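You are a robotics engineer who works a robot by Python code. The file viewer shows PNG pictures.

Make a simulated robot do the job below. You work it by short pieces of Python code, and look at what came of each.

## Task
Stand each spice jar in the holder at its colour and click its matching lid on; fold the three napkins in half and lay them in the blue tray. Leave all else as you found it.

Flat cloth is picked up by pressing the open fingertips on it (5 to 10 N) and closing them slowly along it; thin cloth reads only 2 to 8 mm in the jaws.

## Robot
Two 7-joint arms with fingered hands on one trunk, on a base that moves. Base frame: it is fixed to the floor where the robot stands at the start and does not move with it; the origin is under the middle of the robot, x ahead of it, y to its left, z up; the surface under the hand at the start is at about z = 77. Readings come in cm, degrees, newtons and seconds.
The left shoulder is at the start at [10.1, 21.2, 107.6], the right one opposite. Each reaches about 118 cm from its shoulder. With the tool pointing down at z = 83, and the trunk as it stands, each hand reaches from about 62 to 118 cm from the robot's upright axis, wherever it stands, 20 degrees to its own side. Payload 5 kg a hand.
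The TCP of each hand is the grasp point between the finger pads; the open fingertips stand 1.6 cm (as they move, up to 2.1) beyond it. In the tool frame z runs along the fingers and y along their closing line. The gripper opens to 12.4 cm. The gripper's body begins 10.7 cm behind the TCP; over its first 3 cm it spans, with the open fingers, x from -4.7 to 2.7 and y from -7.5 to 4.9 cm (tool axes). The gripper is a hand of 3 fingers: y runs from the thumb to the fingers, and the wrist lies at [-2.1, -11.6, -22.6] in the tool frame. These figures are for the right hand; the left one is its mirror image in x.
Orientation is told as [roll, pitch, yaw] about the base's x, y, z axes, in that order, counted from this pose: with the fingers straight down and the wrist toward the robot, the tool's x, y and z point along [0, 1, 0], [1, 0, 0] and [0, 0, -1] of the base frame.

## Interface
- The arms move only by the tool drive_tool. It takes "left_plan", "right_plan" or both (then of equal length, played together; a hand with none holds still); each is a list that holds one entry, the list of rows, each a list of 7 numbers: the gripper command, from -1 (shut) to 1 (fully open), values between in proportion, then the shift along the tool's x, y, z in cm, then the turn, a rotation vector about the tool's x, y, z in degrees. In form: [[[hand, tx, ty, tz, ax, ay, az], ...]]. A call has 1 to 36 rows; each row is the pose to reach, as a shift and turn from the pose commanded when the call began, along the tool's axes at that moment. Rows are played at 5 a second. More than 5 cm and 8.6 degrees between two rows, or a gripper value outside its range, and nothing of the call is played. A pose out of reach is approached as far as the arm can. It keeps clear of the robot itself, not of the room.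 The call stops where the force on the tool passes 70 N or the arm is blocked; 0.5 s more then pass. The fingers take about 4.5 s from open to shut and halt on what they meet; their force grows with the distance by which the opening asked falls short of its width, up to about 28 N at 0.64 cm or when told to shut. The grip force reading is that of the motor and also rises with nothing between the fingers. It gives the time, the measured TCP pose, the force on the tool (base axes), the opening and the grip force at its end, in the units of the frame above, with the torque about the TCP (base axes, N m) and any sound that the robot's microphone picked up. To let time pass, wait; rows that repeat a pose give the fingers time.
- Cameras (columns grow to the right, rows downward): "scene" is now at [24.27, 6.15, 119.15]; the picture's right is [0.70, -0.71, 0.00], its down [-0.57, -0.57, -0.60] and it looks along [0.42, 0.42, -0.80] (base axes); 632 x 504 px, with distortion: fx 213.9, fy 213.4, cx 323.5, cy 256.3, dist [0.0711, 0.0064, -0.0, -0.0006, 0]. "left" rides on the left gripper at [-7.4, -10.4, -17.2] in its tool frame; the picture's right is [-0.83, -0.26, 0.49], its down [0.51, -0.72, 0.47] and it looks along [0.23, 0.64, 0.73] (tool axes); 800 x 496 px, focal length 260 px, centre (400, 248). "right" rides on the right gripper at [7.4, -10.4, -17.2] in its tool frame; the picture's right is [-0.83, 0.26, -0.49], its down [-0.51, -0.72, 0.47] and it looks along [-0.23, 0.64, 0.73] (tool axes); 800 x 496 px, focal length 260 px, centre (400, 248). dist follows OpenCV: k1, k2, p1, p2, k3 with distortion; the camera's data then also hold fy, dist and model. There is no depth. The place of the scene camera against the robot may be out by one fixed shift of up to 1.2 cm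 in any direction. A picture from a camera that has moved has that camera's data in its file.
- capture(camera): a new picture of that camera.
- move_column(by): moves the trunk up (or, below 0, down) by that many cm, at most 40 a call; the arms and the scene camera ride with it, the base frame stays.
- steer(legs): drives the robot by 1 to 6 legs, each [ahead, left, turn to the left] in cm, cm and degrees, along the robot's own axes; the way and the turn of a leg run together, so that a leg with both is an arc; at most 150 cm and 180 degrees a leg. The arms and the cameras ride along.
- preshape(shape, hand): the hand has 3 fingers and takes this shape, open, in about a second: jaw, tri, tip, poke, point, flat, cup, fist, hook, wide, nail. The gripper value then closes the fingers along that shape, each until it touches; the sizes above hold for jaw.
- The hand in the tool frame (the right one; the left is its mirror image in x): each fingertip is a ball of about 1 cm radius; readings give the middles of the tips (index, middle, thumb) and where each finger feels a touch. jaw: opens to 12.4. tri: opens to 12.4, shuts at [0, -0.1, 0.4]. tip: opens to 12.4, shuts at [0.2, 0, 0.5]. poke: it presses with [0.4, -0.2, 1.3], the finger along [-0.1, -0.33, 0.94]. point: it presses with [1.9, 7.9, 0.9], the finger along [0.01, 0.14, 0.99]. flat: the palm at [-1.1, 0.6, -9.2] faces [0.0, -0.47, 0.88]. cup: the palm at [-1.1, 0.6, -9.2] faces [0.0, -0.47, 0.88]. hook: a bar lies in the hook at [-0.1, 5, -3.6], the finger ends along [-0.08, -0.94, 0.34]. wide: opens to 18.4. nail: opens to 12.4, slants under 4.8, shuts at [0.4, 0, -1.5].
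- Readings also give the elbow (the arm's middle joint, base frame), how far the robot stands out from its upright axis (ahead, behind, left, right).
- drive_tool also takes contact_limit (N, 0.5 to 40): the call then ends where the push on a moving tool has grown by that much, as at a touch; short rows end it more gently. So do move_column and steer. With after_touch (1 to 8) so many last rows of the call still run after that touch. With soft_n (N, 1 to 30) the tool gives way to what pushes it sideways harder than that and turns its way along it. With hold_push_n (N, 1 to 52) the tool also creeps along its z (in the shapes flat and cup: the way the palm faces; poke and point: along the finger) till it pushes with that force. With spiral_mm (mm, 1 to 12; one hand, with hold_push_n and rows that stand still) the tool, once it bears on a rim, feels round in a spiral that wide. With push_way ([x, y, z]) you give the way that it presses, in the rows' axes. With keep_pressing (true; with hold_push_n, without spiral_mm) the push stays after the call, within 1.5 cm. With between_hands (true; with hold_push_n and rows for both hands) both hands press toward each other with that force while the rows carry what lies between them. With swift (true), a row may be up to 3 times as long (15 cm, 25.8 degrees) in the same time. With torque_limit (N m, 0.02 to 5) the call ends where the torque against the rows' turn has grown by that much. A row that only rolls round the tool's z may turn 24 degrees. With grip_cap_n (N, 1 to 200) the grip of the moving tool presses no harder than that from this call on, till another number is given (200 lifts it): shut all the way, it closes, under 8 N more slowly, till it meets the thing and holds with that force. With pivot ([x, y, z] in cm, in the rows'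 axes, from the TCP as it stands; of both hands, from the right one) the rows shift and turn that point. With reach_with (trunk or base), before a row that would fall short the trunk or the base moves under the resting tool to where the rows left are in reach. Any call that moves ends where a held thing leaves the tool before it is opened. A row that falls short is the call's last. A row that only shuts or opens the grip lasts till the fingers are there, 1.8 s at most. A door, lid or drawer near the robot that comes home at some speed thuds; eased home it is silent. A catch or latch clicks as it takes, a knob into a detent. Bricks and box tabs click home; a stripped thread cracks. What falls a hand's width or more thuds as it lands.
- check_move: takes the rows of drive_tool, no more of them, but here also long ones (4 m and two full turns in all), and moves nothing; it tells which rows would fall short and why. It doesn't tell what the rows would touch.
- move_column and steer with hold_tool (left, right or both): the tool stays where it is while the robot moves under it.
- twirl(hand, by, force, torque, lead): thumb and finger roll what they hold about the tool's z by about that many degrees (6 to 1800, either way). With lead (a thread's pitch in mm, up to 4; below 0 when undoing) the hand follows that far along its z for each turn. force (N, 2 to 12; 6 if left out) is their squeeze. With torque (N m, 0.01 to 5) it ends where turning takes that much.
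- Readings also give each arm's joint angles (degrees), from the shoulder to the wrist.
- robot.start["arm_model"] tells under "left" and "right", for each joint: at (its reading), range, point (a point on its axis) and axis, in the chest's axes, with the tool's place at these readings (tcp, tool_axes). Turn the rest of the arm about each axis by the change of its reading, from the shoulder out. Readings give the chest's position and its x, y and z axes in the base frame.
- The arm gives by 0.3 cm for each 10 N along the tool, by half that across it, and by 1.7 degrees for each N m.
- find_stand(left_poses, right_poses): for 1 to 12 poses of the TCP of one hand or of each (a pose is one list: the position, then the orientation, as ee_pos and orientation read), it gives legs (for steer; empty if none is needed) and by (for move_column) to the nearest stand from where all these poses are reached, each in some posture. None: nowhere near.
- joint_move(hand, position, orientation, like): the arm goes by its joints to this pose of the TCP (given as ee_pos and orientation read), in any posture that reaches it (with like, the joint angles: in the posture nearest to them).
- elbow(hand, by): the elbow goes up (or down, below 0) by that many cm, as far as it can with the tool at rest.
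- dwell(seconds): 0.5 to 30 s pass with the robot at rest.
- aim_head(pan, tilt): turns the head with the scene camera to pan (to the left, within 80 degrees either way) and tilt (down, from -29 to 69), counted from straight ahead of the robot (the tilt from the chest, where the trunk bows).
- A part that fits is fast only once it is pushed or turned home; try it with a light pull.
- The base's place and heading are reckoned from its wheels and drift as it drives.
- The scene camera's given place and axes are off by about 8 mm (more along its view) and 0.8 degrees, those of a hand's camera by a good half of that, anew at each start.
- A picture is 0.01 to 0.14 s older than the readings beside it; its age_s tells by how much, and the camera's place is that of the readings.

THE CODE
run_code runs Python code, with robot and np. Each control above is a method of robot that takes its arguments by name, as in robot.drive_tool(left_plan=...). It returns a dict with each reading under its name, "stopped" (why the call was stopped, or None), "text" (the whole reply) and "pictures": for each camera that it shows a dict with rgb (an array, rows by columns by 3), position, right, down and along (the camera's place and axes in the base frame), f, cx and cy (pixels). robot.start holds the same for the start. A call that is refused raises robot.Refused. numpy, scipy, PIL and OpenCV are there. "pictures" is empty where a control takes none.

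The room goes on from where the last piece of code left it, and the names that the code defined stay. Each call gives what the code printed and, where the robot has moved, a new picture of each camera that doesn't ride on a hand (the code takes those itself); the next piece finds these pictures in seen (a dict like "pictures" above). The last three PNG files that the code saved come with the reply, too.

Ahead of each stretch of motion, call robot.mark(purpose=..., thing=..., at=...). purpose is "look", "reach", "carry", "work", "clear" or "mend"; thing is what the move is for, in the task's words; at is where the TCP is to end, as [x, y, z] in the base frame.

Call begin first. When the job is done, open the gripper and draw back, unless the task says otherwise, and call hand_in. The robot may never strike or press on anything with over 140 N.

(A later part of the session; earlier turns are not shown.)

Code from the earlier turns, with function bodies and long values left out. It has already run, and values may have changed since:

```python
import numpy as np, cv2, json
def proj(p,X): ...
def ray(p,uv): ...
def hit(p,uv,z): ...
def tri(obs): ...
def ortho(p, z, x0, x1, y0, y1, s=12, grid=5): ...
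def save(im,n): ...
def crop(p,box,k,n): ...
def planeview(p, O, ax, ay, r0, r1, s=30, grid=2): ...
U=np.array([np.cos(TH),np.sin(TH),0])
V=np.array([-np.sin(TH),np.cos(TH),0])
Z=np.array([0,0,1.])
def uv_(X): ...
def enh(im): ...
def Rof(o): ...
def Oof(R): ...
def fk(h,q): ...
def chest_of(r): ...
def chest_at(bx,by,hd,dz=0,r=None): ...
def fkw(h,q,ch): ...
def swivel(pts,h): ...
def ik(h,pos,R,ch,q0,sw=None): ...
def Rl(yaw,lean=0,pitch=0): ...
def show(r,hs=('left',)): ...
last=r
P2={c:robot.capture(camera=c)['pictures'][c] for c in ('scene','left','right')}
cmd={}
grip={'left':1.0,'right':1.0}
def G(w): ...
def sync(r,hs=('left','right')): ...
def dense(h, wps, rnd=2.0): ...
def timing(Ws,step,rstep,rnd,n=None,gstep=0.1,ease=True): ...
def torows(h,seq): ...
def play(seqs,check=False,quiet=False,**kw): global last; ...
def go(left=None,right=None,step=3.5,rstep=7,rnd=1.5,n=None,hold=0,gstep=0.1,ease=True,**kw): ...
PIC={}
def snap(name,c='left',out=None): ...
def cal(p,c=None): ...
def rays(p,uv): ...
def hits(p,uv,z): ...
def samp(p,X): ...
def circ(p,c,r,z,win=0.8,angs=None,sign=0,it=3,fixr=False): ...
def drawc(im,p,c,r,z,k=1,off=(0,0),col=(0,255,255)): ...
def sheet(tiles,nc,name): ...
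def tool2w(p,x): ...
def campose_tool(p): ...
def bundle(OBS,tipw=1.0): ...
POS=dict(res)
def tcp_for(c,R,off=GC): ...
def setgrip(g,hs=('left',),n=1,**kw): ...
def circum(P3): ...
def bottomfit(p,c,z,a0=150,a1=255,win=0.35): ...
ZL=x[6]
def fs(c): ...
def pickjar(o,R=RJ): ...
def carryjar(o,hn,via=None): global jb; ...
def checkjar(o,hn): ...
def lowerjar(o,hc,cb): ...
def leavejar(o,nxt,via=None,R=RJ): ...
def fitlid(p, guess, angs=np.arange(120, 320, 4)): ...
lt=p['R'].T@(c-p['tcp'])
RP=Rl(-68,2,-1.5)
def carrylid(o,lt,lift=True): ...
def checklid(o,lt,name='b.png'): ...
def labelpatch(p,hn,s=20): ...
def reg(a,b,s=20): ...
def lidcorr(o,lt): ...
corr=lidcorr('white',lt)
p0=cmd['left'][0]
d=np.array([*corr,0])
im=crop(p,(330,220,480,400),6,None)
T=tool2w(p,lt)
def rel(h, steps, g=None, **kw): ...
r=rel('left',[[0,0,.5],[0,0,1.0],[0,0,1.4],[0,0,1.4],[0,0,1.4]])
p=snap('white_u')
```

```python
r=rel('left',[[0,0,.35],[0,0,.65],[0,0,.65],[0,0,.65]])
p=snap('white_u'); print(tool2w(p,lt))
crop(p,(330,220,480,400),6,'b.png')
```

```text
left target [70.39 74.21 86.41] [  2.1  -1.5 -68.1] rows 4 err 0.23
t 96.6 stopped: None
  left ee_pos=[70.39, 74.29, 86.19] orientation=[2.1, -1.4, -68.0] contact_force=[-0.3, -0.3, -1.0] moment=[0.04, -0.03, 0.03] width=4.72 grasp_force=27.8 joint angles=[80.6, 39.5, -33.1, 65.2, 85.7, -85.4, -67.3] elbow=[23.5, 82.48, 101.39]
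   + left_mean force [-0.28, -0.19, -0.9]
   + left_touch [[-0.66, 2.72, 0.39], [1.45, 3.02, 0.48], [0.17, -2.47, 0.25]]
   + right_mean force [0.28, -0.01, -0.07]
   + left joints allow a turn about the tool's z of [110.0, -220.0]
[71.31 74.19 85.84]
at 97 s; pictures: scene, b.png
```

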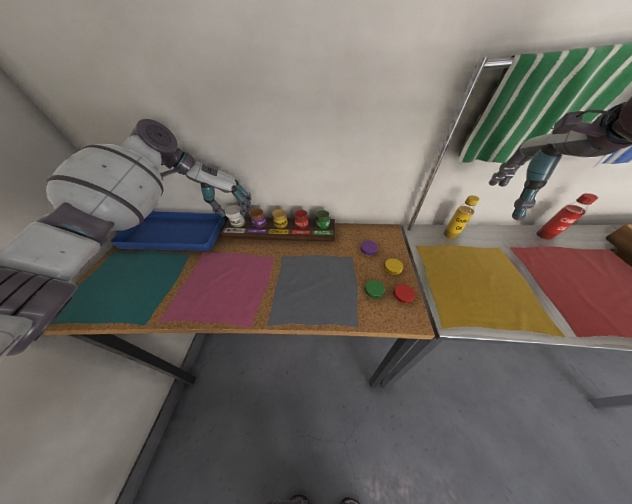

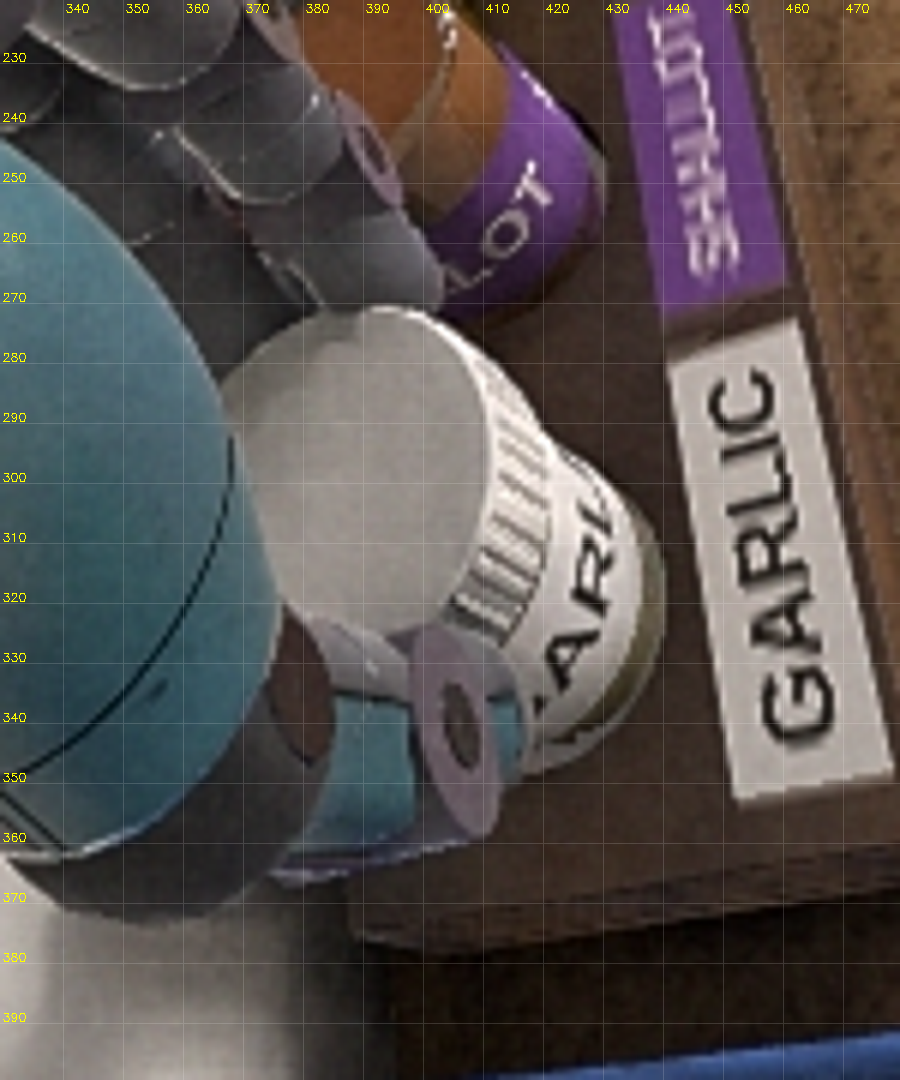

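```python
GL=np.array([0.65,0.1,0.5])
def leavelid(o,nxt):
    robot.mark(purpose='clear',thing=o+' lid',at=list(cmd['left'][0]+[0,0,4]))
    rel('left',[[0,0,-0.45]],quiet=True); sync(last,['left'])
    setgrip(G(6.2),quiet=True); sync(last,['left'])
    p0=cmd['left'][0]
    pg=tcp_for([*POS[nxt],78.4],RP,GL); pg[2]=79.0
    robot.mark(purpose='reach',thing=nxt+' lid',at=list(pg))
    d=pg-p0; d[2]=0; d/=np.linalg.norm(d)
    go(left=[(p0+[0,0,4.0]-U*0.2,RP),(p0+[0,0,4.8]-U*6-V*4,RP,G(6.8)),(pg+[0,0,8]-d*6-U*(3 if nxt=='purple' else 0),RP,G(7.3)),(pg+[0,0,3.0],RP),(pg,RP)],step=3.5,rnd=0.9)
    p=cal(snap(nxt+'_o')); c,rr,px=circ(p,POS[nxt],2.85,ZL,win=0.3,angs=np.arange(120,320,4),fixr=True); print('lid seen at',c,'expected',POS[nxt])
    r=setgrip(G(4.2),n=2,grip_cap_n=18)
    p=snap(nxt+'_g'); ct=circum(r['left_fingertips'])[0]
    g=tool2w(p,[*ct,0.4]); g[2]=ZL
    c,px=fitlid(p,g); lt=p['R'].T@(c-p['tcp']); print('tips circle',ct,'lid top in tool',lt,len(px))
    im=crop(p,(330,220,470,400),5,None); drawc(im,cal(p),c,2.85,c[2],5,(330,220)); drawc(im,cal(p),c,2.85,c[2]-1.4,5,(330,220),(255,0,255)); save(im,'c.png')
    return lt
lt=leavelid('white','purple')
```

```text
left target [68.35 24.62 79.  ] [  2.   -1.5 -68. ] rows 20 err 0.12
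t 103.1 stopped: None
  left ee_pos=[68.44, 24.59, 79.08] orientation=[1.9, -1.6, -68.0] contact_force=[0.1, -0.4, 0.1] moment=[0.08, 0.01, 0.0] width=7.13 grasp_force=0.1 joint angles=[75.7, 13.1, -50.5, 82.8, 60.1, -70.3, -29.0] elbow=[30.49, 62.5, 92.21]
   + left joints allow a turn about the tool's z of [150.0, -140.0]
lid seen at [68.95 24.72] expected [69.01 24.76]
left target [68.35 24.62 79.  ] [  2.   -1.5 -68. ] rows 2 err 0.12
t 104.5 stopped: None
  left ee_pos=[68.42, 24.63, 79.1] orientation=[1.9, -1.6, -68.0] contact_force=[-0.1, -0.2, 0.3] moment=[0.05, -0.01, 0.02] width=4.79 grasp_force=17.8 joint angles=[75.7, 13.2, -50.4, 82.9, 60.1, -70.3, -29.0] elbow=[30.49, 62.6, 92.21]
   + left_mean force [-0.08, -0.2, 0.26]
   + left_touch [[-0.62, 2.68, 0.46], [1.3, 2.77, 0.5], [0.14, -2.67, 0.37]]
   + right_mean force [0.41, 0.09, -0.33]
   + left joints allow a turn about the tool's z of [150.0, -140.0]
tips circle [0.66 0.02] lid top in tool [0.58 0.12 0.4 ] 32
at 105 s; pictures: scene, c.png
```

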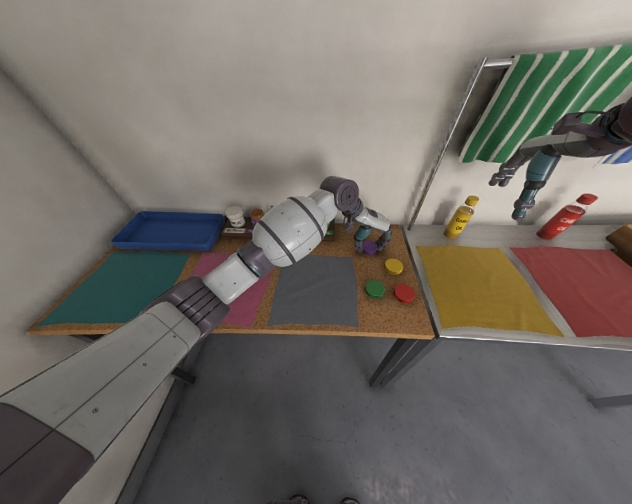

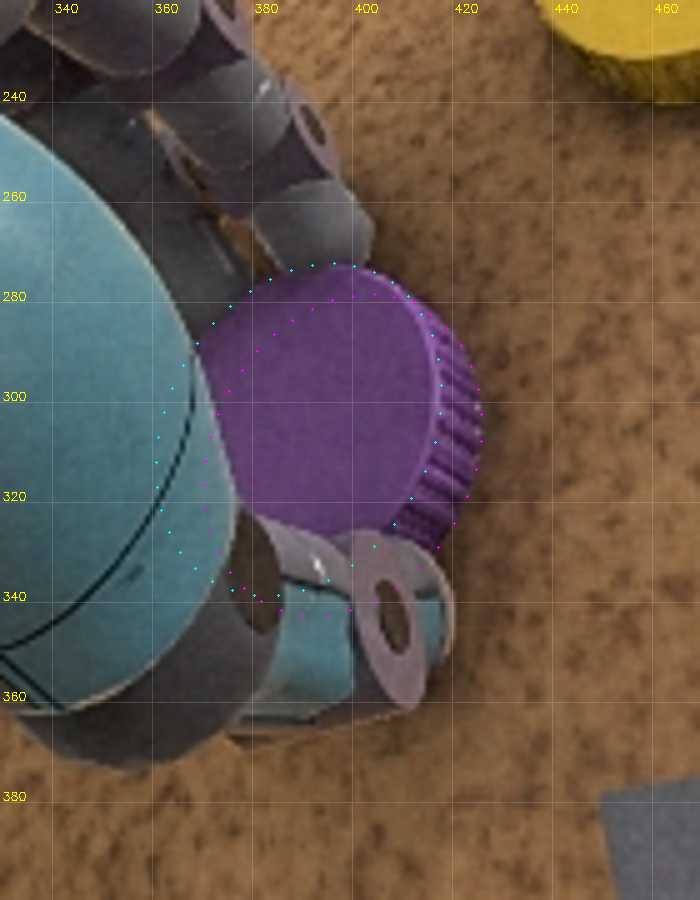

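```python
T=carrylid('purple',lt); corr=lidcorr('purple',lt); print(corr)
```

```text
left target [71.82 66.23 88.03] [  2.   -1.5 -68. ] rows 17 err 0.08
t 108.3 stopped: None
  left ee_pos=[71.78, 66.29, 88.05] orientation=[1.8, -1.7, -68.0] contact_force=[0.0, -0.2, -0.2] moment=[0.03, 0.0, 0.02] width=4.82 grasp_force=18.0 joint angles=[81.4, 36.3, -35.0, 70.8, 83.6, -84.0, -58.9] elbow=[25.3, 80.51, 100.7]
   + left_touch [[-0.58, 2.71, 0.47], [1.26, 2.85, 0.5], [0.11, -2.7, 0.43]]
   + left joints allow a turn about the tool's z of [110.0, -140.0]
lid top at [72.38 66.39 87.67] rim [72.42 66.33] tips [[-0.91, 3.3, 0.47], [1.65, 3.55, 0.38], [-0.04, -3.54, 0.38]]
label shift [-0.  0.] 0.949 lid seen - lid reckoned [ 0.15 -0.04  0.  ] 29
[-0.04 -0.04]
at 108 s; pictures: scene, b.png, a.png
```

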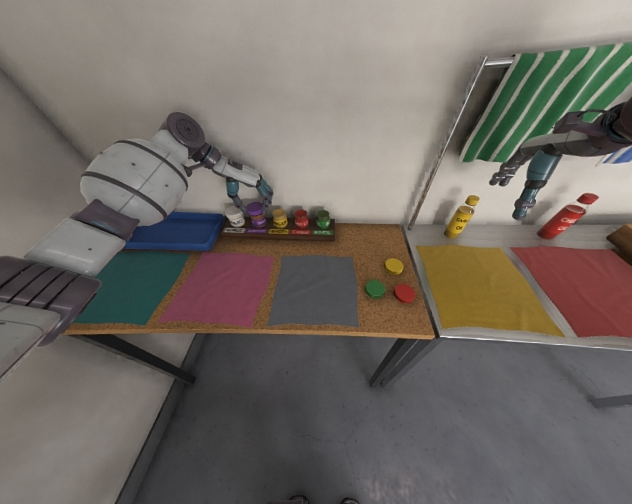

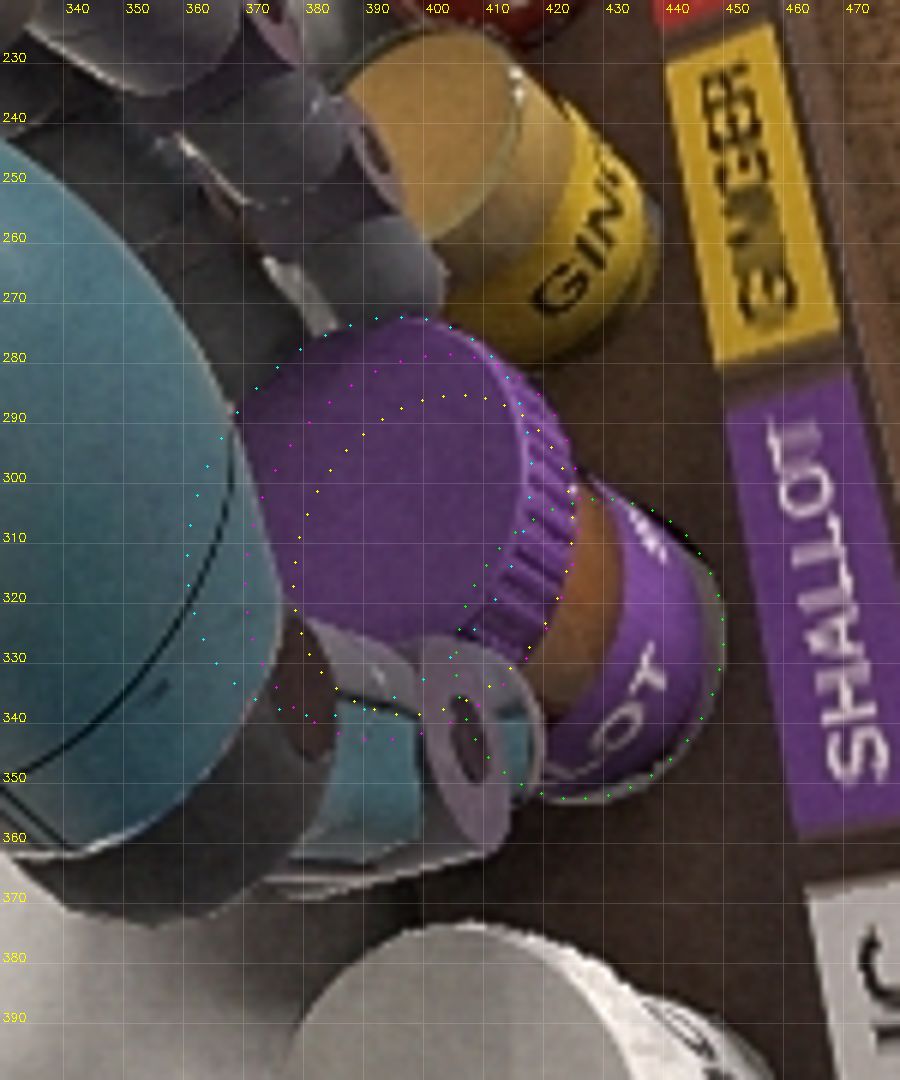

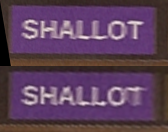

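```python
def presslid(o,lt,corr):
    robot.mark(purpose='work',thing=o+' lid: click it on its jar',at=list(cmd['left'][0]-[0,0,2.3]))
    p0=cmd['left'][0]; d=np.array([*np.clip(corr,-.3,.3),0])
    r=go(left=[(p0+d+[0,0,-0.4],),(p0+d+[0,0,-1.15],)],step=0.4,rnd=0,ease=False,contact_limit=5,quiet=True)
    print('set on',r['left_ee_pos'],r['left_contact_force'],r['stopped'])
    r=setgrip(G(4.0),n=7,hold_push_n=25,grip_cap_n=28)
    print('lid top',np.array(r['left_ee_pos'])+Rof(r['left_orientation'])@lt)
    crop(snap(o+'_p'),(330,220,480,400),4,'a.png')
    if 'snap' not in str(r.get('heard')): return False
    up=r['left_contact_force'][2]*0.068+0.45
    r=rel('left',[[0,0,up*.35],[0,0,up*.7],[0,0,up],[0,0,up],[0,0,up]])
    crop(snap(o+'_u'),(330,220,480,400),4,'b.png')
    return r['left_mean force'][2]<-0.6
ok=presslid('purple',lt,corr); print(ok)
```

```text
set on [71.82, 66.25, 86.91] [-0.2, -0.3, 0.0] None
left target [71.79 66.19 86.88] [  2.   -1.5 -68. ] rows 7 err 1.19
t 112.1 stopped: None
  left ee_pos=[71.84, 66.15, 85.69] orientation=[2.5, -1.9, -67.9] contact_force=[-3.9, 2.8, 24.2] moment=[-0.03, -0.03, 0.02] width=4.64 grasp_force=28.0 joint angles=[79.8, 35.7, -34.8, 69.8, 82.9, -82.1, -60.8] elbow=[25.02, 80.01, 99.7]
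   + left_mean force [-2.91, 2.7, 22.82]
   + left_touch [[-0.56, 2.53, 0.37], [1.44, 2.81, 0.39], [0.16, -2.75, 0.29]]
   + right_mean force [0.18, 0.44, -0.43]
   + left joints allow a turn about the tool's z of [110.0, -150.0]
   + heard snap
lid top [72.44 66.25 85.32]
left target [71.84 66.15 87.79] [  2.5  -1.9 -67.9] rows 5 err 1.55
t 113.3 stopped: None
  left ee_pos=[71.87, 66.15, 86.24] orientation=[1.9, -1.6, -68.0] contact_force=[0.0, 0.0, -1.2] moment=[-0.01, 0.01, 0.01] width=4.54 grasp_force=23.9 joint angles=[80.3, 35.8, -34.8, 70.2, 82.9, -83.1, -60.0] elbow=[25.11, 80.1, 100.01]
   + left_mean force [-0.25, 0.05, -1.08]
   + left_touch [[-0.75, 2.7, 0.29], [1.34, 2.84, 0.36], [0.13, -2.67, 0.3]]
   + right_mean force [0.28, -0.32, -0.22]
   + left joints allow a turn about the tool's z of [110.0, -150.0]
True
at 113 s; pictures: scene, a.png, b.png
```

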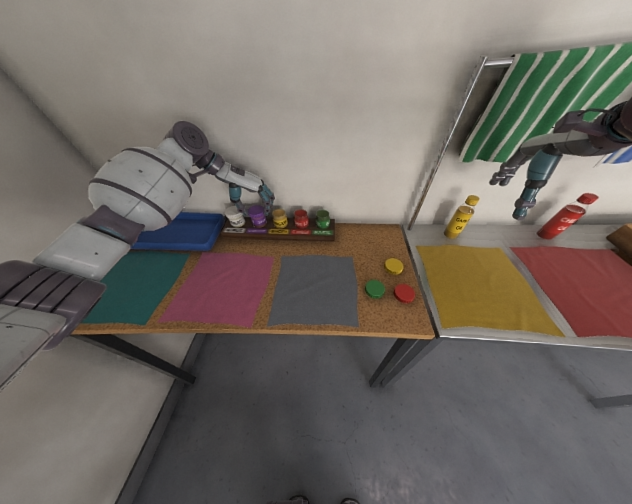

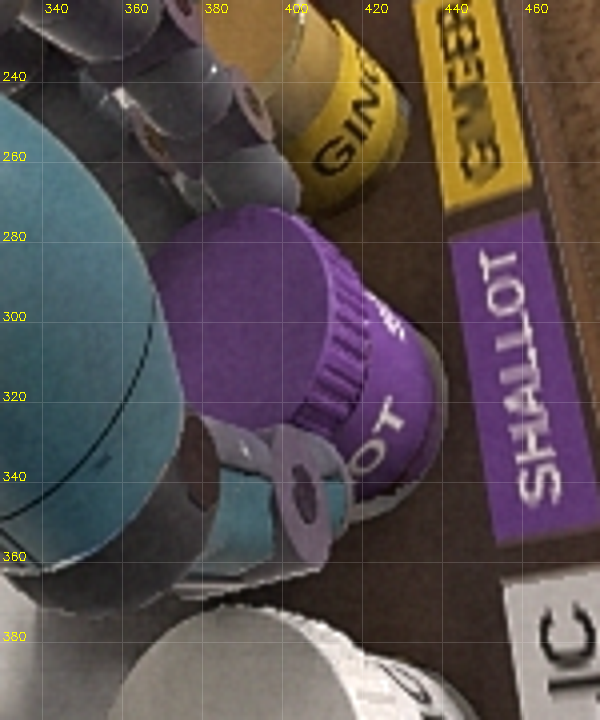

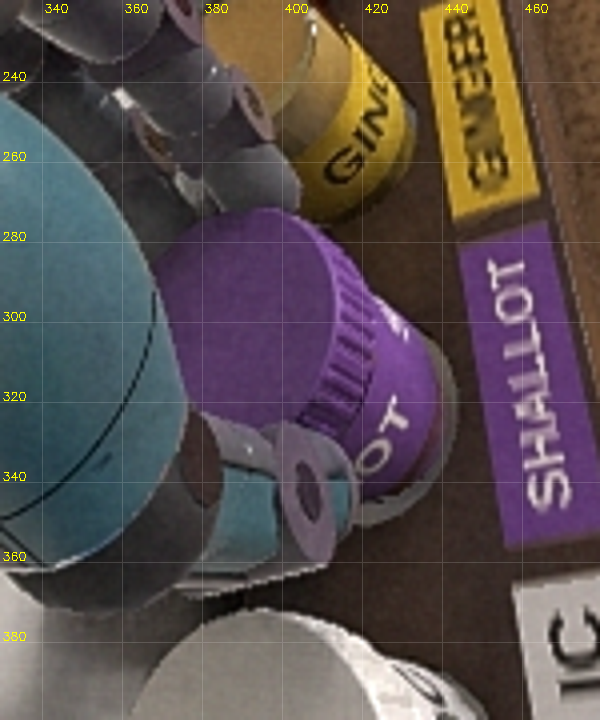

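```python
def leavelid(o,nxt):
    robot.mark(purpose='clear',thing=o+' lid',at=list(cmd['left'][0]+[0,0,4]))
    rel('left',[[0,0,-0.45]],quiet=True); sync(last,['left'])
    r=setgrip(G(5.9),quiet=True); sync(last,['left']); print('released',r['left_width'],r.get('left_touch'),r['left_contact_force'])
    p0=cmd['left'][0]
    pg=tcp_for([*POS[nxt],78.4],RP,GL); pg[2]=78.97
    robot.mark(purpose='reach',thing=nxt+' lid',at=list(pg))
    d=pg-p0; d[2]=0; d/=np.linalg.norm(d)
    go(left=[(p0+[0,0,4.0]-U*0.2,RP),(p0+[0,0,4.8]-U*6-V*4,RP,G(6.8)),(pg+[0,0,8]-d*6,RP,G(7.3)),(pg+[0,0,3.0],RP),(pg,RP)],step=3.5,rnd=0.9)
    p=cal(snap(nxt+'_o')); c,rr,px=circ(p,POS[nxt],2.85,ZL,win=0.3,angs=np.arange(120,320,4),fixr=True); print('lid seen at',c,'expected',POS[nxt])
    r=setgrip(G(4.2),n=2,grip_cap_n=18)
    p=snap(nxt+'_g'); ct=circum(r['left_fingertips'])[0]
    g=tool2w(p,[*ct,0.4]); g[2]=ZL
    c,px=fitlid(p,g); lt=p['R'].T@(c-p['tcp']); print('tips circle',ct,'lid top in tool',lt,len(px))
    im=crop(p,(330,220,470,400),4,None); drawc(im,cal(p),c,2.85,c[2],4,(330,220)); drawc(im,cal(p),c,2.85,c[2]-1.4,4,(330,220),(255,0,255)); save(im,'c.png')
    return lt
def good(): return 4.5<last['left_width']<5.2 and all(t is not None for t in last.get('left_touch',[None]))
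lt=leavelid('purple','yellow')
if good():
    T=carrylid('yellow',lt); corr=lidcorr('yellow',lt); print(corr)
```

```text
released 5.94 None [-0.2, -0.1, 0.0]
left target [61.21 16.36 78.97] [  2.   -1.5 -68. ] rows 20 err 0.13
t 119.8 stopped: None
  left ee_pos=[61.31, 16.29, 78.99] orientation=[2.0, -1.4, -67.9] contact_force=[0.0, 0.2, 2.2] moment=[0.14, 0.01, 0.02] width=7.2 grasp_force=0.0 joint angles=[72.4, 10.1, -54.6, 91.8, 52.0, -71.4, -17.7] elbow=[29.21, 59.59, 89.59]
   + left_touch [None, None, [-0.52, -5.31, 1.57]]
   + left joints allow a turn about the tool's z of [160.0, -130.0]
lid seen at [61.72 16.52] expected [61.87 16.51]
left target [61.21 16.36 78.97] [  2.   -1.5 -68. ] rows 2 err 0.12
t 121.2 stopped: None
  left ee_pos=[61.32, 16.36, 79.02] orientation=[2.0, -1.3, -68.0] contact_force=[-0.5, 0.9, 2.8] moment=[0.11, 0.01, 0.02] width=4.64 grasp_force=18.1 joint angles=[72.4, 10.1, -54.7, 91.8, 52.0, -71.6, -17.7] elbow=[29.21, 59.6, 89.7]
   + left_mean force [-0.69, 1.32, 2.8]
   + left_touch [[-0.59, 2.51, 0.59], [1.32, 2.47, 0.5], [0.05, -3.22, 0.49]]
   + right_mean force [-0.06, -0.15, -0.26]
   + left joints allow a turn about the tool's z of [160.0, -130.0]
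tips circle [ 0.59 -0.2 ] lid top in tool [ 0.44 -0.1   0.31] 36
left target [73.18 58.11 87.95] [  2.   -1.5 -68. ] rows 17 err 0.09
t 125.1 stopped: None
  left ee_pos=[73.2, 58.06, 87.88] orientation=[2.0, -1.5, -67.9] contact_force=[0.1, -0.1, -0.1] moment=[0.02, 0.01, 0.01] width=4.61 grasp_force=17.4 joint angles=[81.6, 31.5, -37.0, 73.8, 79.6, -81.9, -52.6] elbow=[27.52, 77.21, 99.59]
   + left_touch [[-0.76, 2.4, 0.52], [1.24, 2.48, 0.54], [0.22, -2.94, 0.32]]
   + left joints allow a turn about the tool's z of [120.0, -140.0]
lid top at [73.58 58.32 87.58] rim [73.56 58.37] tips [[-0.9, 3.08, 0.48], [1.65, 3.24, 0.46], [0.18, -3.82, 0.41]]
label shift [-0.03 -0.04] 0.954 lid seen - lid reckoned [ 0.16 -0.02  0.  ] 30
[-0.13  0.02]
at 125 s; pictures: scene, c.png, b.png, a.png
```

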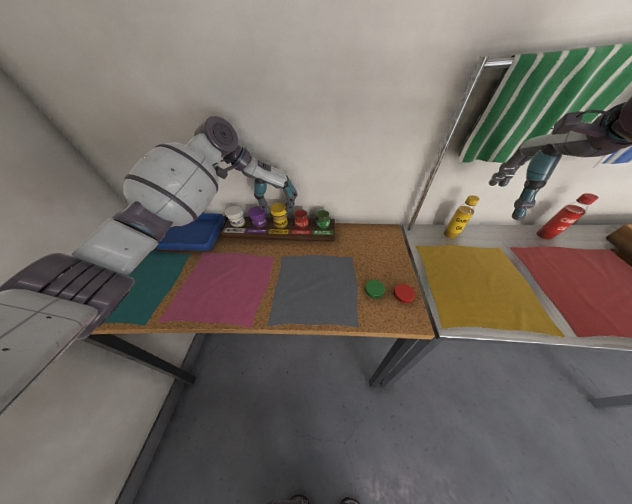

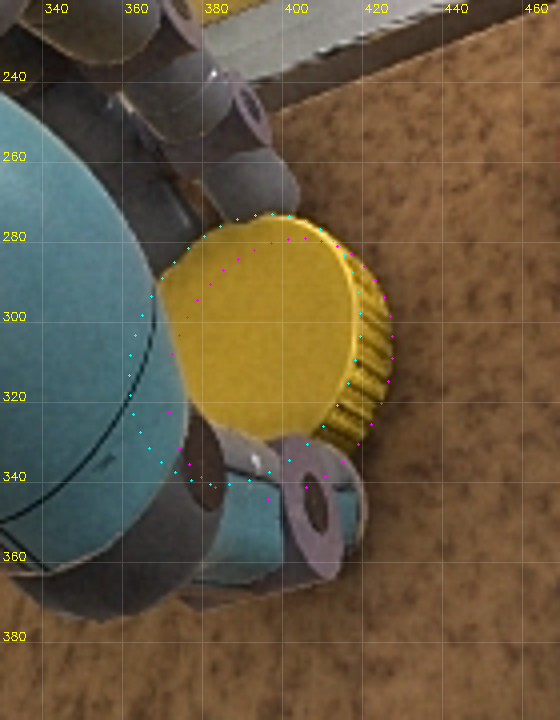

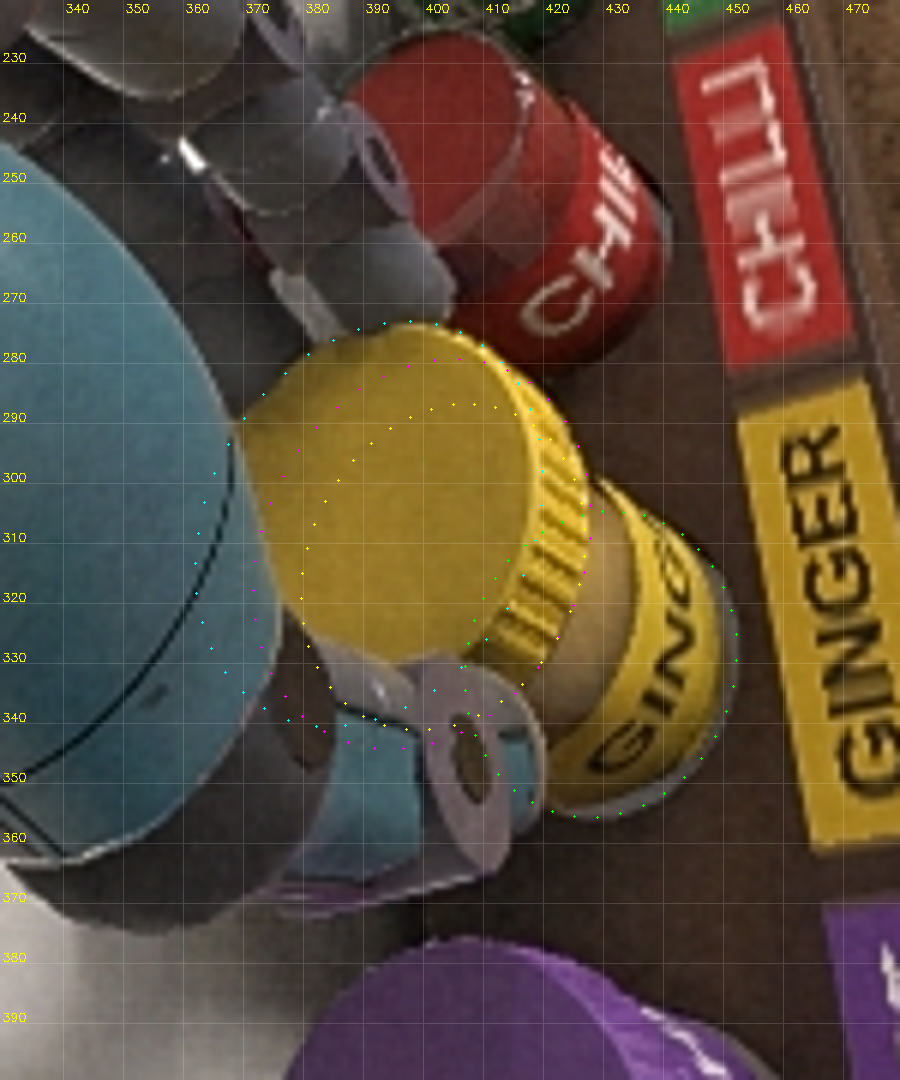

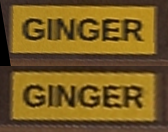

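```python
def leavelid(o,nxt,Rg=RP):
    robot.mark(purpose='clear',thing=o+' lid',at=list(cmd['left'][0]+[0,0,4]))
    rel('left',[[0,0,-0.45]],quiet=True); sync(last,['left'])
    r=setgrip(G(5.9),quiet=True); sync(last,['left']); print('released',r['left_width'],r.get('left_touch'),r['left_contact_force'])
    p0=cmd['left'][0]
    pg=tcp_for([*(POS[nxt]+[-0.1,0]),78.4],Rg,GL); pg[2]=79.08
    robot.mark(purpose='reach',thing=nxt+' lid',at=list(pg))
    d=pg-p0; d[2]=0; d/=np.linalg.norm(d)
    go(left=[(p0+[0,0,4.0]-U*0.2,RP),(p0+[0,0,4.8]-U*6-V*4,RP,G(6.8)),(pg+[0,0,8]-d*6,Rg,G(7.3)),(pg+[0,0,3.0],Rg),(pg,Rg)],step=3.5,rnd=0.9)
    p=cal(snap(nxt+'_o')); c,rr,px=circ(p,POS[nxt],2.85,ZL,win=0.3,angs=np.arange(120,320,4),fixr=True); print('lid seen at',c,'expected',POS[nxt])
    r=setgrip(G(4.2),n=2,grip_cap_n=18)
    p=snap(nxt+'_g'); ct=circum(r['left_fingertips'])[0]
    g=tool2w(p,[*ct,0.4]); g[2]=ZL
    c,px=fitlid(p,g); lt=p['R'].T@(c-p['tcp']); print('tips circle',ct,'lid top in tool',lt,len(px))
    im=crop(p,(330,220,470,400),4,None); drawc(im,cal(p),c,2.85,c[2],4,(330,220)); drawc(im,cal(p),c,2.85,c[2]-1.4,4,(330,220),(255,0,255)); save(im,'c.png')
    return lt
ok=presslid('yellow',lt,corr); print(ok)
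if ok:
    lt=leavelid('yellow','red',Rl(-52,2,-1.5))
    if good():
        T=carrylid('red',lt); corr=lidcorr('red',lt); print(corr)
```

```text
set on [73.05, 58.17, 86.76] [-0.1, -0.1, 0.1] None
left target [73.05 58.13 86.8 ] [  2.   -1.5 -68. ] rows 7 err 1.19
t 128.7 stopped: None
  left ee_pos=[73.14, 58.02, 85.62] orientation=[2.5, -1.8, -67.8] contact_force=[-3.9, -0.5, 23.5] moment=[0.02, 0.02, 0.04] width=4.61 grasp_force=26.3 joint angles=[80.0, 31.1, -37.0, 72.8, 79.0, -80.1, -54.4] elbow=[27.09, 76.9, 98.59]
   + left_mean force [-3.45, 0.12, 22.52]
   + left_touch [[-0.69, 2.37, 0.4], [1.44, 2.36, 0.33], [0.13, -3.12, 0.32]]
   + right_mean force [-0.24, 0.03, -0.65]
   + left joints allow a turn about the tool's z of [120.0, -140.0]
   + heard snap
lid top [73.53 58.28 85.32]
left target [73.14 58.02 87.67] [  2.5  -1.8 -67.8] rows 5 err 1.48
t 130.0 stopped: None
  left ee_pos=[73.22, 58.06, 86.19] orientation=[2.0, -1.4, -67.9] contact_force=[-0.2, -0.1, -0.8] moment=[0.01, 0.02, 0.01] width=4.5 grasp_force=22.1 joint angles=[80.5, 31.2, -36.9, 73.2, 79.0, -81.0, -53.6] elbow=[27.2, 76.88, 98.89]
   + left_mean force [-0.14, -0.06, -0.86]
   + left_touch [[-0.7, 2.29, 0.41], [1.4, 2.32, 0.32], [0.12, -3.01, 0.24]]
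   + right_mean force [0.28, -0.29, -0.44]
   + left joints allow a turn about the tool's z of [120.0, -140.0]
True
released 6.01 None [0.0, -0.1, 0.1]
left target [51.19 13.57 79.08] [  2.   -1.5 -52. ] rows 19 err 0.06
t 136.2 stopped: None
  left ee_pos=[51.22, 13.55, 79.04] orientation=[2.0, -1.5, -52.0] contact_force=[0.1, -0.2, 0.2] moment=[0.05, 0.02, 0.01] width=7.13 grasp_force=0.1 joint angles=[64.6, 11.2, -59.0, 109.2, 31.6, -77.3, 9.7] elbow=[24.2, 59.68, 85.21]
   + left joints allow a turn about the tool's z of [200.0, -100.0]
lid seen at [51.77 13.91] expected [51.89 13.9 ]
left target [51.19 13.57 79.08] [  2.   -1.5 -52. ] rows 2 err 0.05
t 137.6 stopped: None
  left ee_pos=[51.24, 13.57, 79.06] orientation=[2.0, -1.6, -52.0] contact_force=[0.1, -0.1, -0.1] moment=[0.01, 0.01, 0.01] width=4.75 grasp_force=17.7 joint angles=[64.7, 11.2, -59.0, 109.2, 31.6, -77.3, 9.7] elbow=[24.21, 59.81, 85.2]
   + left_mean force [0.05, -0.17, 0.05]
   + left_touch [[-0.56, 2.59, 0.5], [1.44, 2.68, 0.56], [0.07, -2.73, 0.35]]
   + right_mean force [0.27, -0.02, -0.21]
   + left joints allow a turn about the tool's z of [200.0, -100.0]
tips circle [ 0.65 -0.03] lid top in tool [0.73 0.06 0.37] 28
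left target [73.97 50.32 87.99] [  2.   -1.5 -68. ] rows 17 err 0.08
t 141.4 stopped: None
  left ee_pos=[74.04, 50.36, 87.99] orientation=[2.1, -1.5, -67.9] contact_force=[0.0, -0.1, 0.0] moment=[0.04, 0.0, 0.02] width=4.72 grasp_force=17.6 joint angles=[81.8, 26.6, -38.7, 75.9, 75.5, -80.5, -47.0] elbow=[29.63, 73.71, 98.6]
   + left_touch [[-0.59, 2.46, 0.5], [1.44, 2.78, 0.41], [0.21, -2.7, 0.49]]
   + left joints allow a turn about the tool's z of [130.0, -130.0]
lid top at [74.75 50.58 87.65] rim [74.68 50.54] tips [[-0.8, 3.22, 0.52], [1.53, 3.49, 0.53], [0.08, -3.46, 0.3]]
label shift [-0.01 -0.  ] 0.961 lid seen - lid reckoned [ 0.16 -0.03  0.  ] 23
[-0.16 -0.03]
at 141 s; pictures: scene, c.png, b.png, a.png
```

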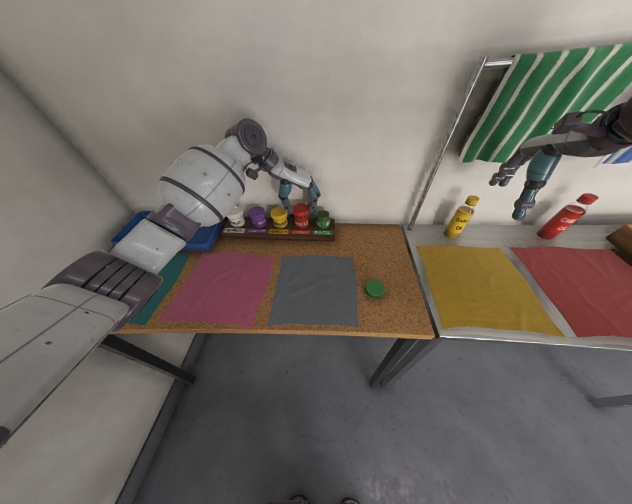

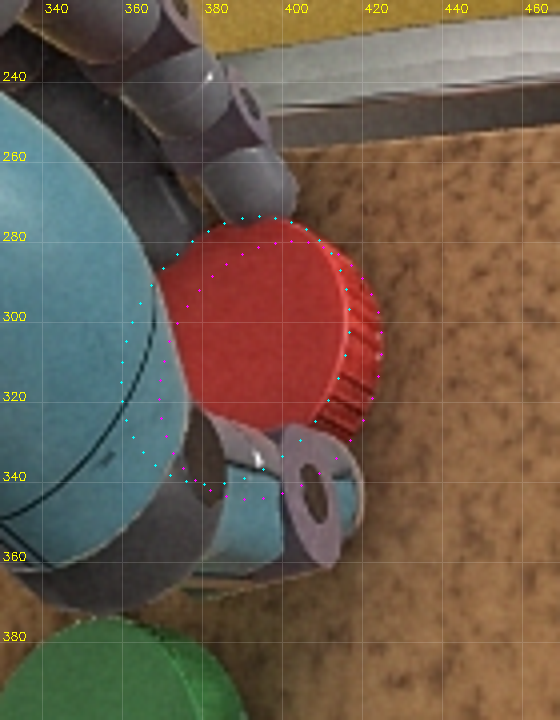

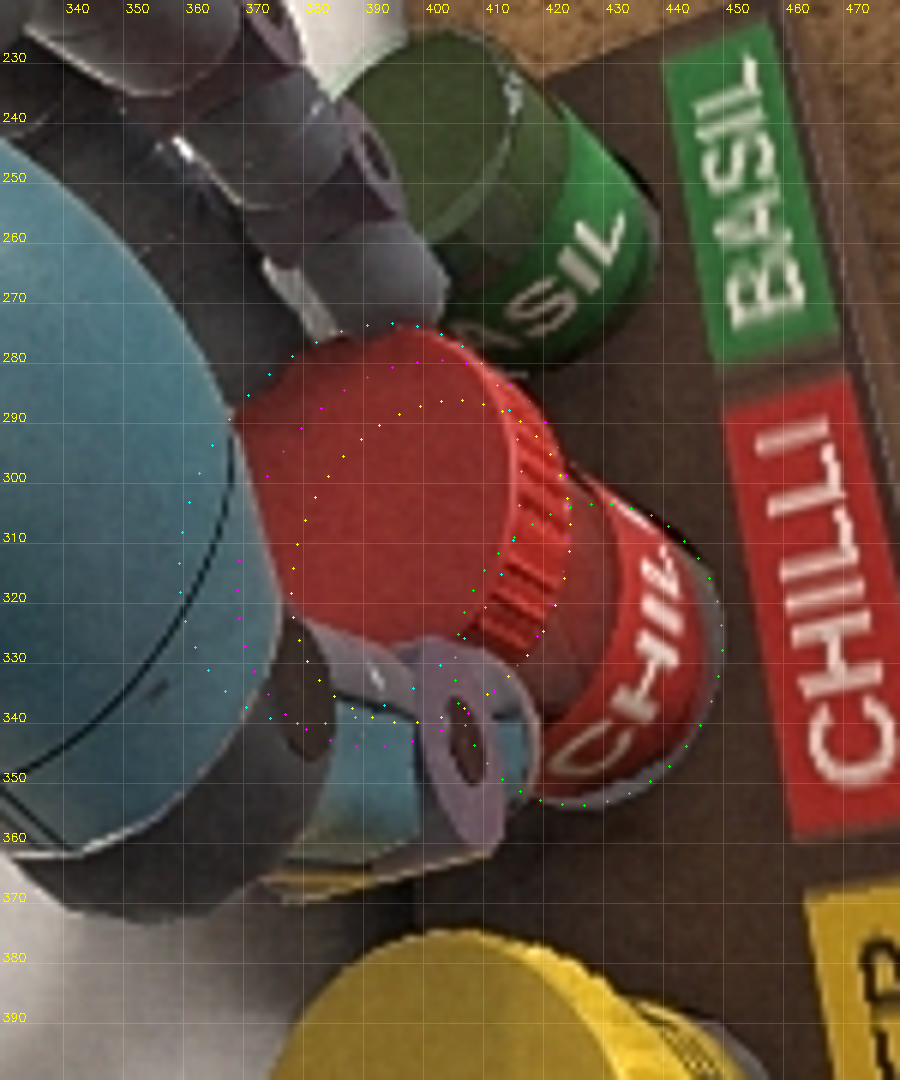

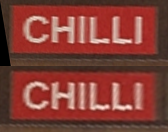

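```python
ok=presslid('red',lt,corr); print(ok)
if ok:
    lt=leavelid('red','green',Rl(-55,2,-1.5))
    if good():
        T=carrylid('green',lt); corr=lidcorr('green',lt); print(corr)
```

```text
set on [73.77, 50.33, 86.79] [0.0, -0.3, 0.2] None
left target [73.8  50.29 86.84] [  2.   -1.5 -68. ] rows 7 err 1.05
t 145.0 stopped: None
  left ee_pos=[73.9, 50.23, 85.8] orientation=[2.6, -1.8, -67.9] contact_force=[-3.0, 2.3, 23.8] moment=[0.1, 0.06, -0.04] width=4.61 grasp_force=26.6 joint angles=[80.2, 26.4, -38.8, 75.2, 74.8, -78.7, -48.5] elbow=[29.0, 73.5, 97.51]
   + left_mean force [-2.45, 2.27, 23.16]
   + left_touch [[-0.73, 2.46, 0.42], [1.53, 2.73, 0.27], [0.16, -2.79, 0.32]]
   + right_mean force [0.27, -0.21, -0.15]
   + left joints allow a turn about the tool's z of [120.0, -140.0]
   + heard snap
lid top [74.62 50.45 85.47]
left target [73.9  50.23 87.87] [  2.6  -1.8 -67.9] rows 5 err 1.52
t 146.4 stopped: None
  left ee_pos=[73.93, 50.23, 86.35] orientation=[2.0, -1.5, -67.9] contact_force=[0.1, -0.2, -0.9] moment=[0.05, -0.01, 0.02] width=4.54 grasp_force=22.1 joint angles=[80.7, 26.4, -38.6, 75.5, 75.0, -79.7, -47.7] elbow=[29.21, 73.49, 97.78]
   + left_mean force [-0.01, -0.2, -0.86]
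   + left_touch [[-0.57, 2.35, 0.39], [1.43, 2.72, 0.52], [0.08, -2.66, 0.33]]
   + right_mean force [0.03, 0.07, -0.31]
   + left joints allow a turn about the tool's z of [130.0, -180.0]
True
released 5.98 None [0.1, -0.2, 0.1]
left target [51.16 22.15 79.08] [  2.   -1.5 -55. ] rows 15 err 0.09
t 151.6 stopped: None
  left ee_pos=[51.16, 22.23, 79.03] orientation=[2.2, -1.7, -55.1] contact_force=[0.2, -0.4, -0.1] moment=[0.06, 0.04, 0.01] width=7.09 grasp_force=0.1 joint angles=[62.0, 19.6, -53.1, 113.8, 39.0, -76.1, 1.3] elbow=[20.89, 66.4, 85.3]
   + left joints allow a turn about the tool's z of [200.0, -120.0]
lid seen at [51.72 22.45] expected [51.88 22.44]
left target [51.16 22.15 79.08] [  2.   -1.5 -55. ] rows 2 err 0.07
t 153.1 stopped: None
  left ee_pos=[51.16, 22.22, 79.07] orientation=[2.2, -1.7, -55.1] contact_force=[0.1, -0.2, 0.0] moment=[0.05, 0.03, 0.01] width=4.9 grasp_force=18.6 joint angles=[62.0, 19.6, -53.1, 113.9, 39.0, -76.1, 1.3] elbow=[20.89, 66.4, 85.3]
   + left_mean force [0.17, -0.3, 0.05]
   + left_touch [[-0.47, 2.76, 0.4], [1.36, 2.8, 0.43], [0.02, -2.74, 0.35]]
   + right_mean force [-0.08, -0.17, -0.16]
   + left joints allow a turn about the tool's z of [200.0, -120.0]
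tips circle [0.65 0.02] lid top in tool [0.63 0.15 0.38] 26
left target [75.24 42.53 88.  ] [  2.   -1.5 -68. ] rows 14 err 0.02
t 156.3 stopped: None
  left ee_pos=[75.25, 42.55, 87.99] orientation=[2.1, -1.8, -67.9] contact_force=[0.4, -0.2, -0.1] moment=[0.03, 0.06, -0.01] width=4.79 grasp_force=18.6 joint angles=[82.8, 20.9, -40.9, 75.2, 71.6, -78.8, -42.6] elbow=[31.9, 69.5, 98.2]
   + left_touch [[-0.63, 2.73, 0.53], [1.32, 2.75, 0.38], [0.12, -2.68, 0.37]]
   + left joints allow a turn about the tool's z of [130.0, -130.0]
lid top at [75.91 42.64 87.64] rim [75.9  42.62] tips [[-0.87, 3.33, 0.46], [1.62, 3.48, 0.55], [0.02, -3.5, 0.34]]
label shift [0.03 0.02] 0.993 lid seen - lid reckoned [0.12 0.12 0.  ] 35
[-0.03 -0.06]
at 156 s; pictures: scene, c.png, b.png, a.png
```

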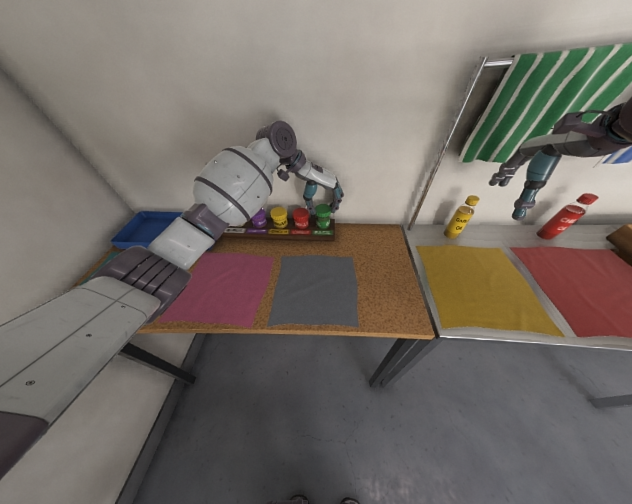

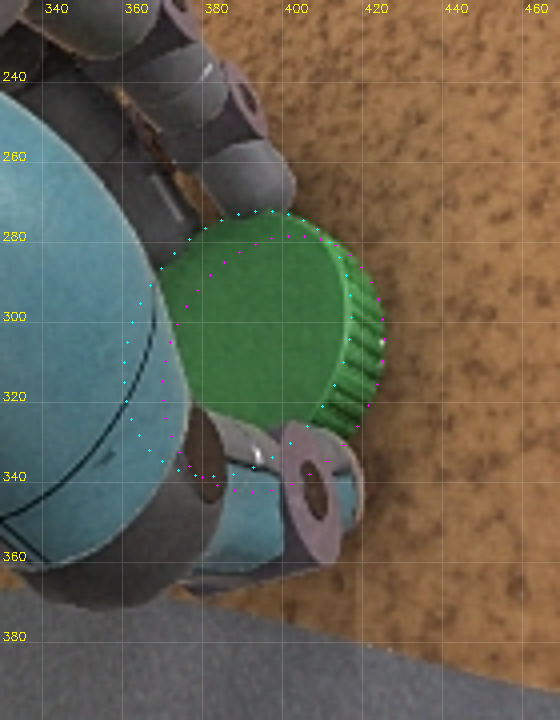

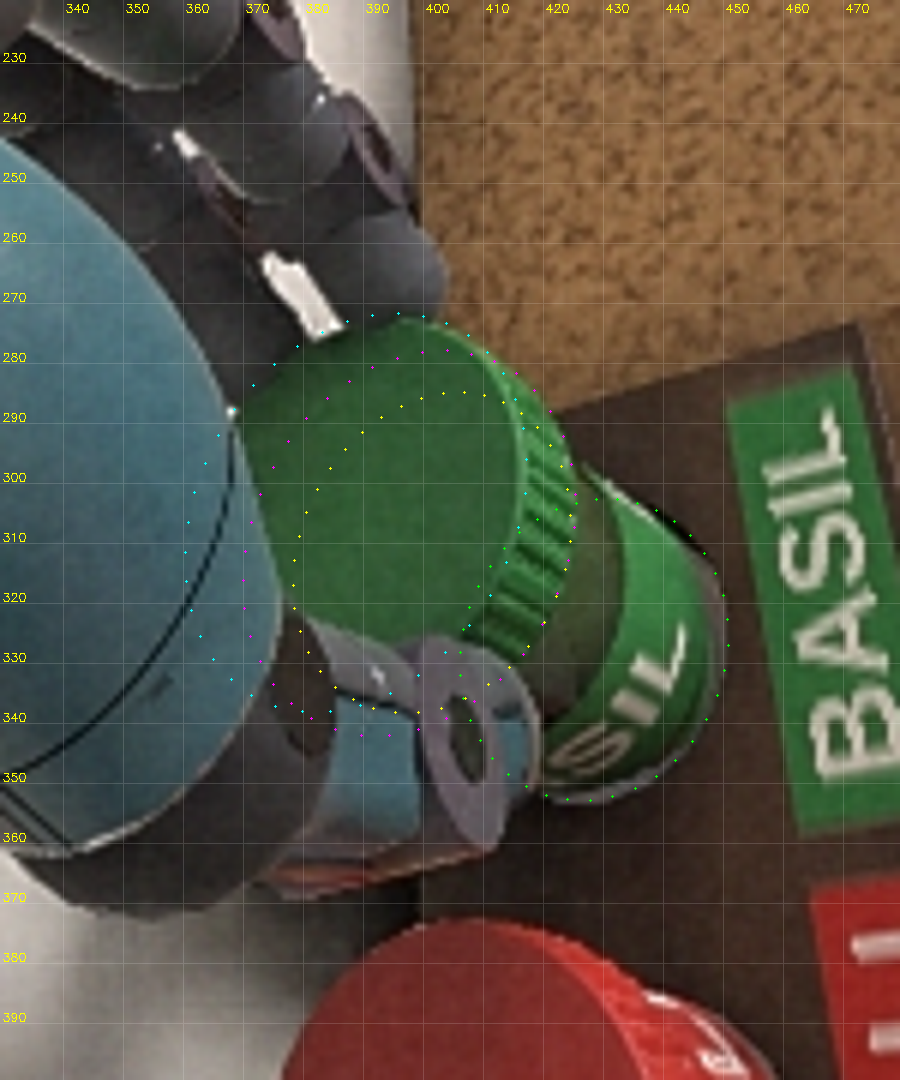

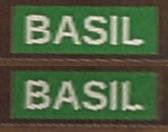

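```python
ok=presslid('green',lt,corr); print(ok)
if ok:
    robot.mark(purpose='clear',thing='green lid',at=list(cmd['left'][0]+[0,0,4]))
    rel('left',[[0,0,-0.45]],quiet=True); sync(last,['left'])
    r=setgrip(G(5.9),quiet=True); sync(last,['left']); print('released',r['left_width'],r.get('left_touch'),r['left_contact_force'])
def tview(p,z=77.4,u=(38,90),v=(-5,110),s=14,grid=5):
    # table view: up = +u, left = +v ; labels: columns -v, rows -u
    return planeview(cal(p),Z*z,-V,-U,(-v[1],-v[0]),(-u[1],-u[0]),s=s,grid=grid)
s2=snap('S2','scene')
P2['scene']['cam']='scene'
save(tview(PIC['S0']),'a.png')
seenL=seen
save(np.vstack([tview(PIC['white_h'],v=(10,110)),tview(PIC['L0'],v=(10,110))]),'b.png')
```

```text
set on [75.23, 42.54, 86.76] [-0.1, -0.2, -0.1] None
left target [75.21 42.47 86.85] [  2.   -1.5 -68. ] rows 7 err 4.84
t 162.3 stopped: None
  left ee_pos=[75.25, 42.4, 82.01] orientation=[2.2, -0.9, -68.0] contact_force=[-6.4, 0.4, 24.3] moment=[0.61, 0.34, -0.03] width=4.25 grasp_force=11.9 joint angles=[80.1, 19.7, -41.8, 71.6, 69.9, -75.7, -46.2] elbow=[31.1, 68.31, 96.09]
   + left_mean force [-7.49, 0.1, 23.83]
   + left_touch [[-0.56, 2.12, 0.35], [1.31, 2.45, 0.41], [-0.34, -3.1, 0.99]]
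   + right_mean force [-0.04, -0.29, -0.38]
   + left joints allow a turn about the tool's z of [90.0, -180.0]
lid top [75.91 42.49 81.66]
False
at 162 s; pictures: scene, a.png, b.png
```

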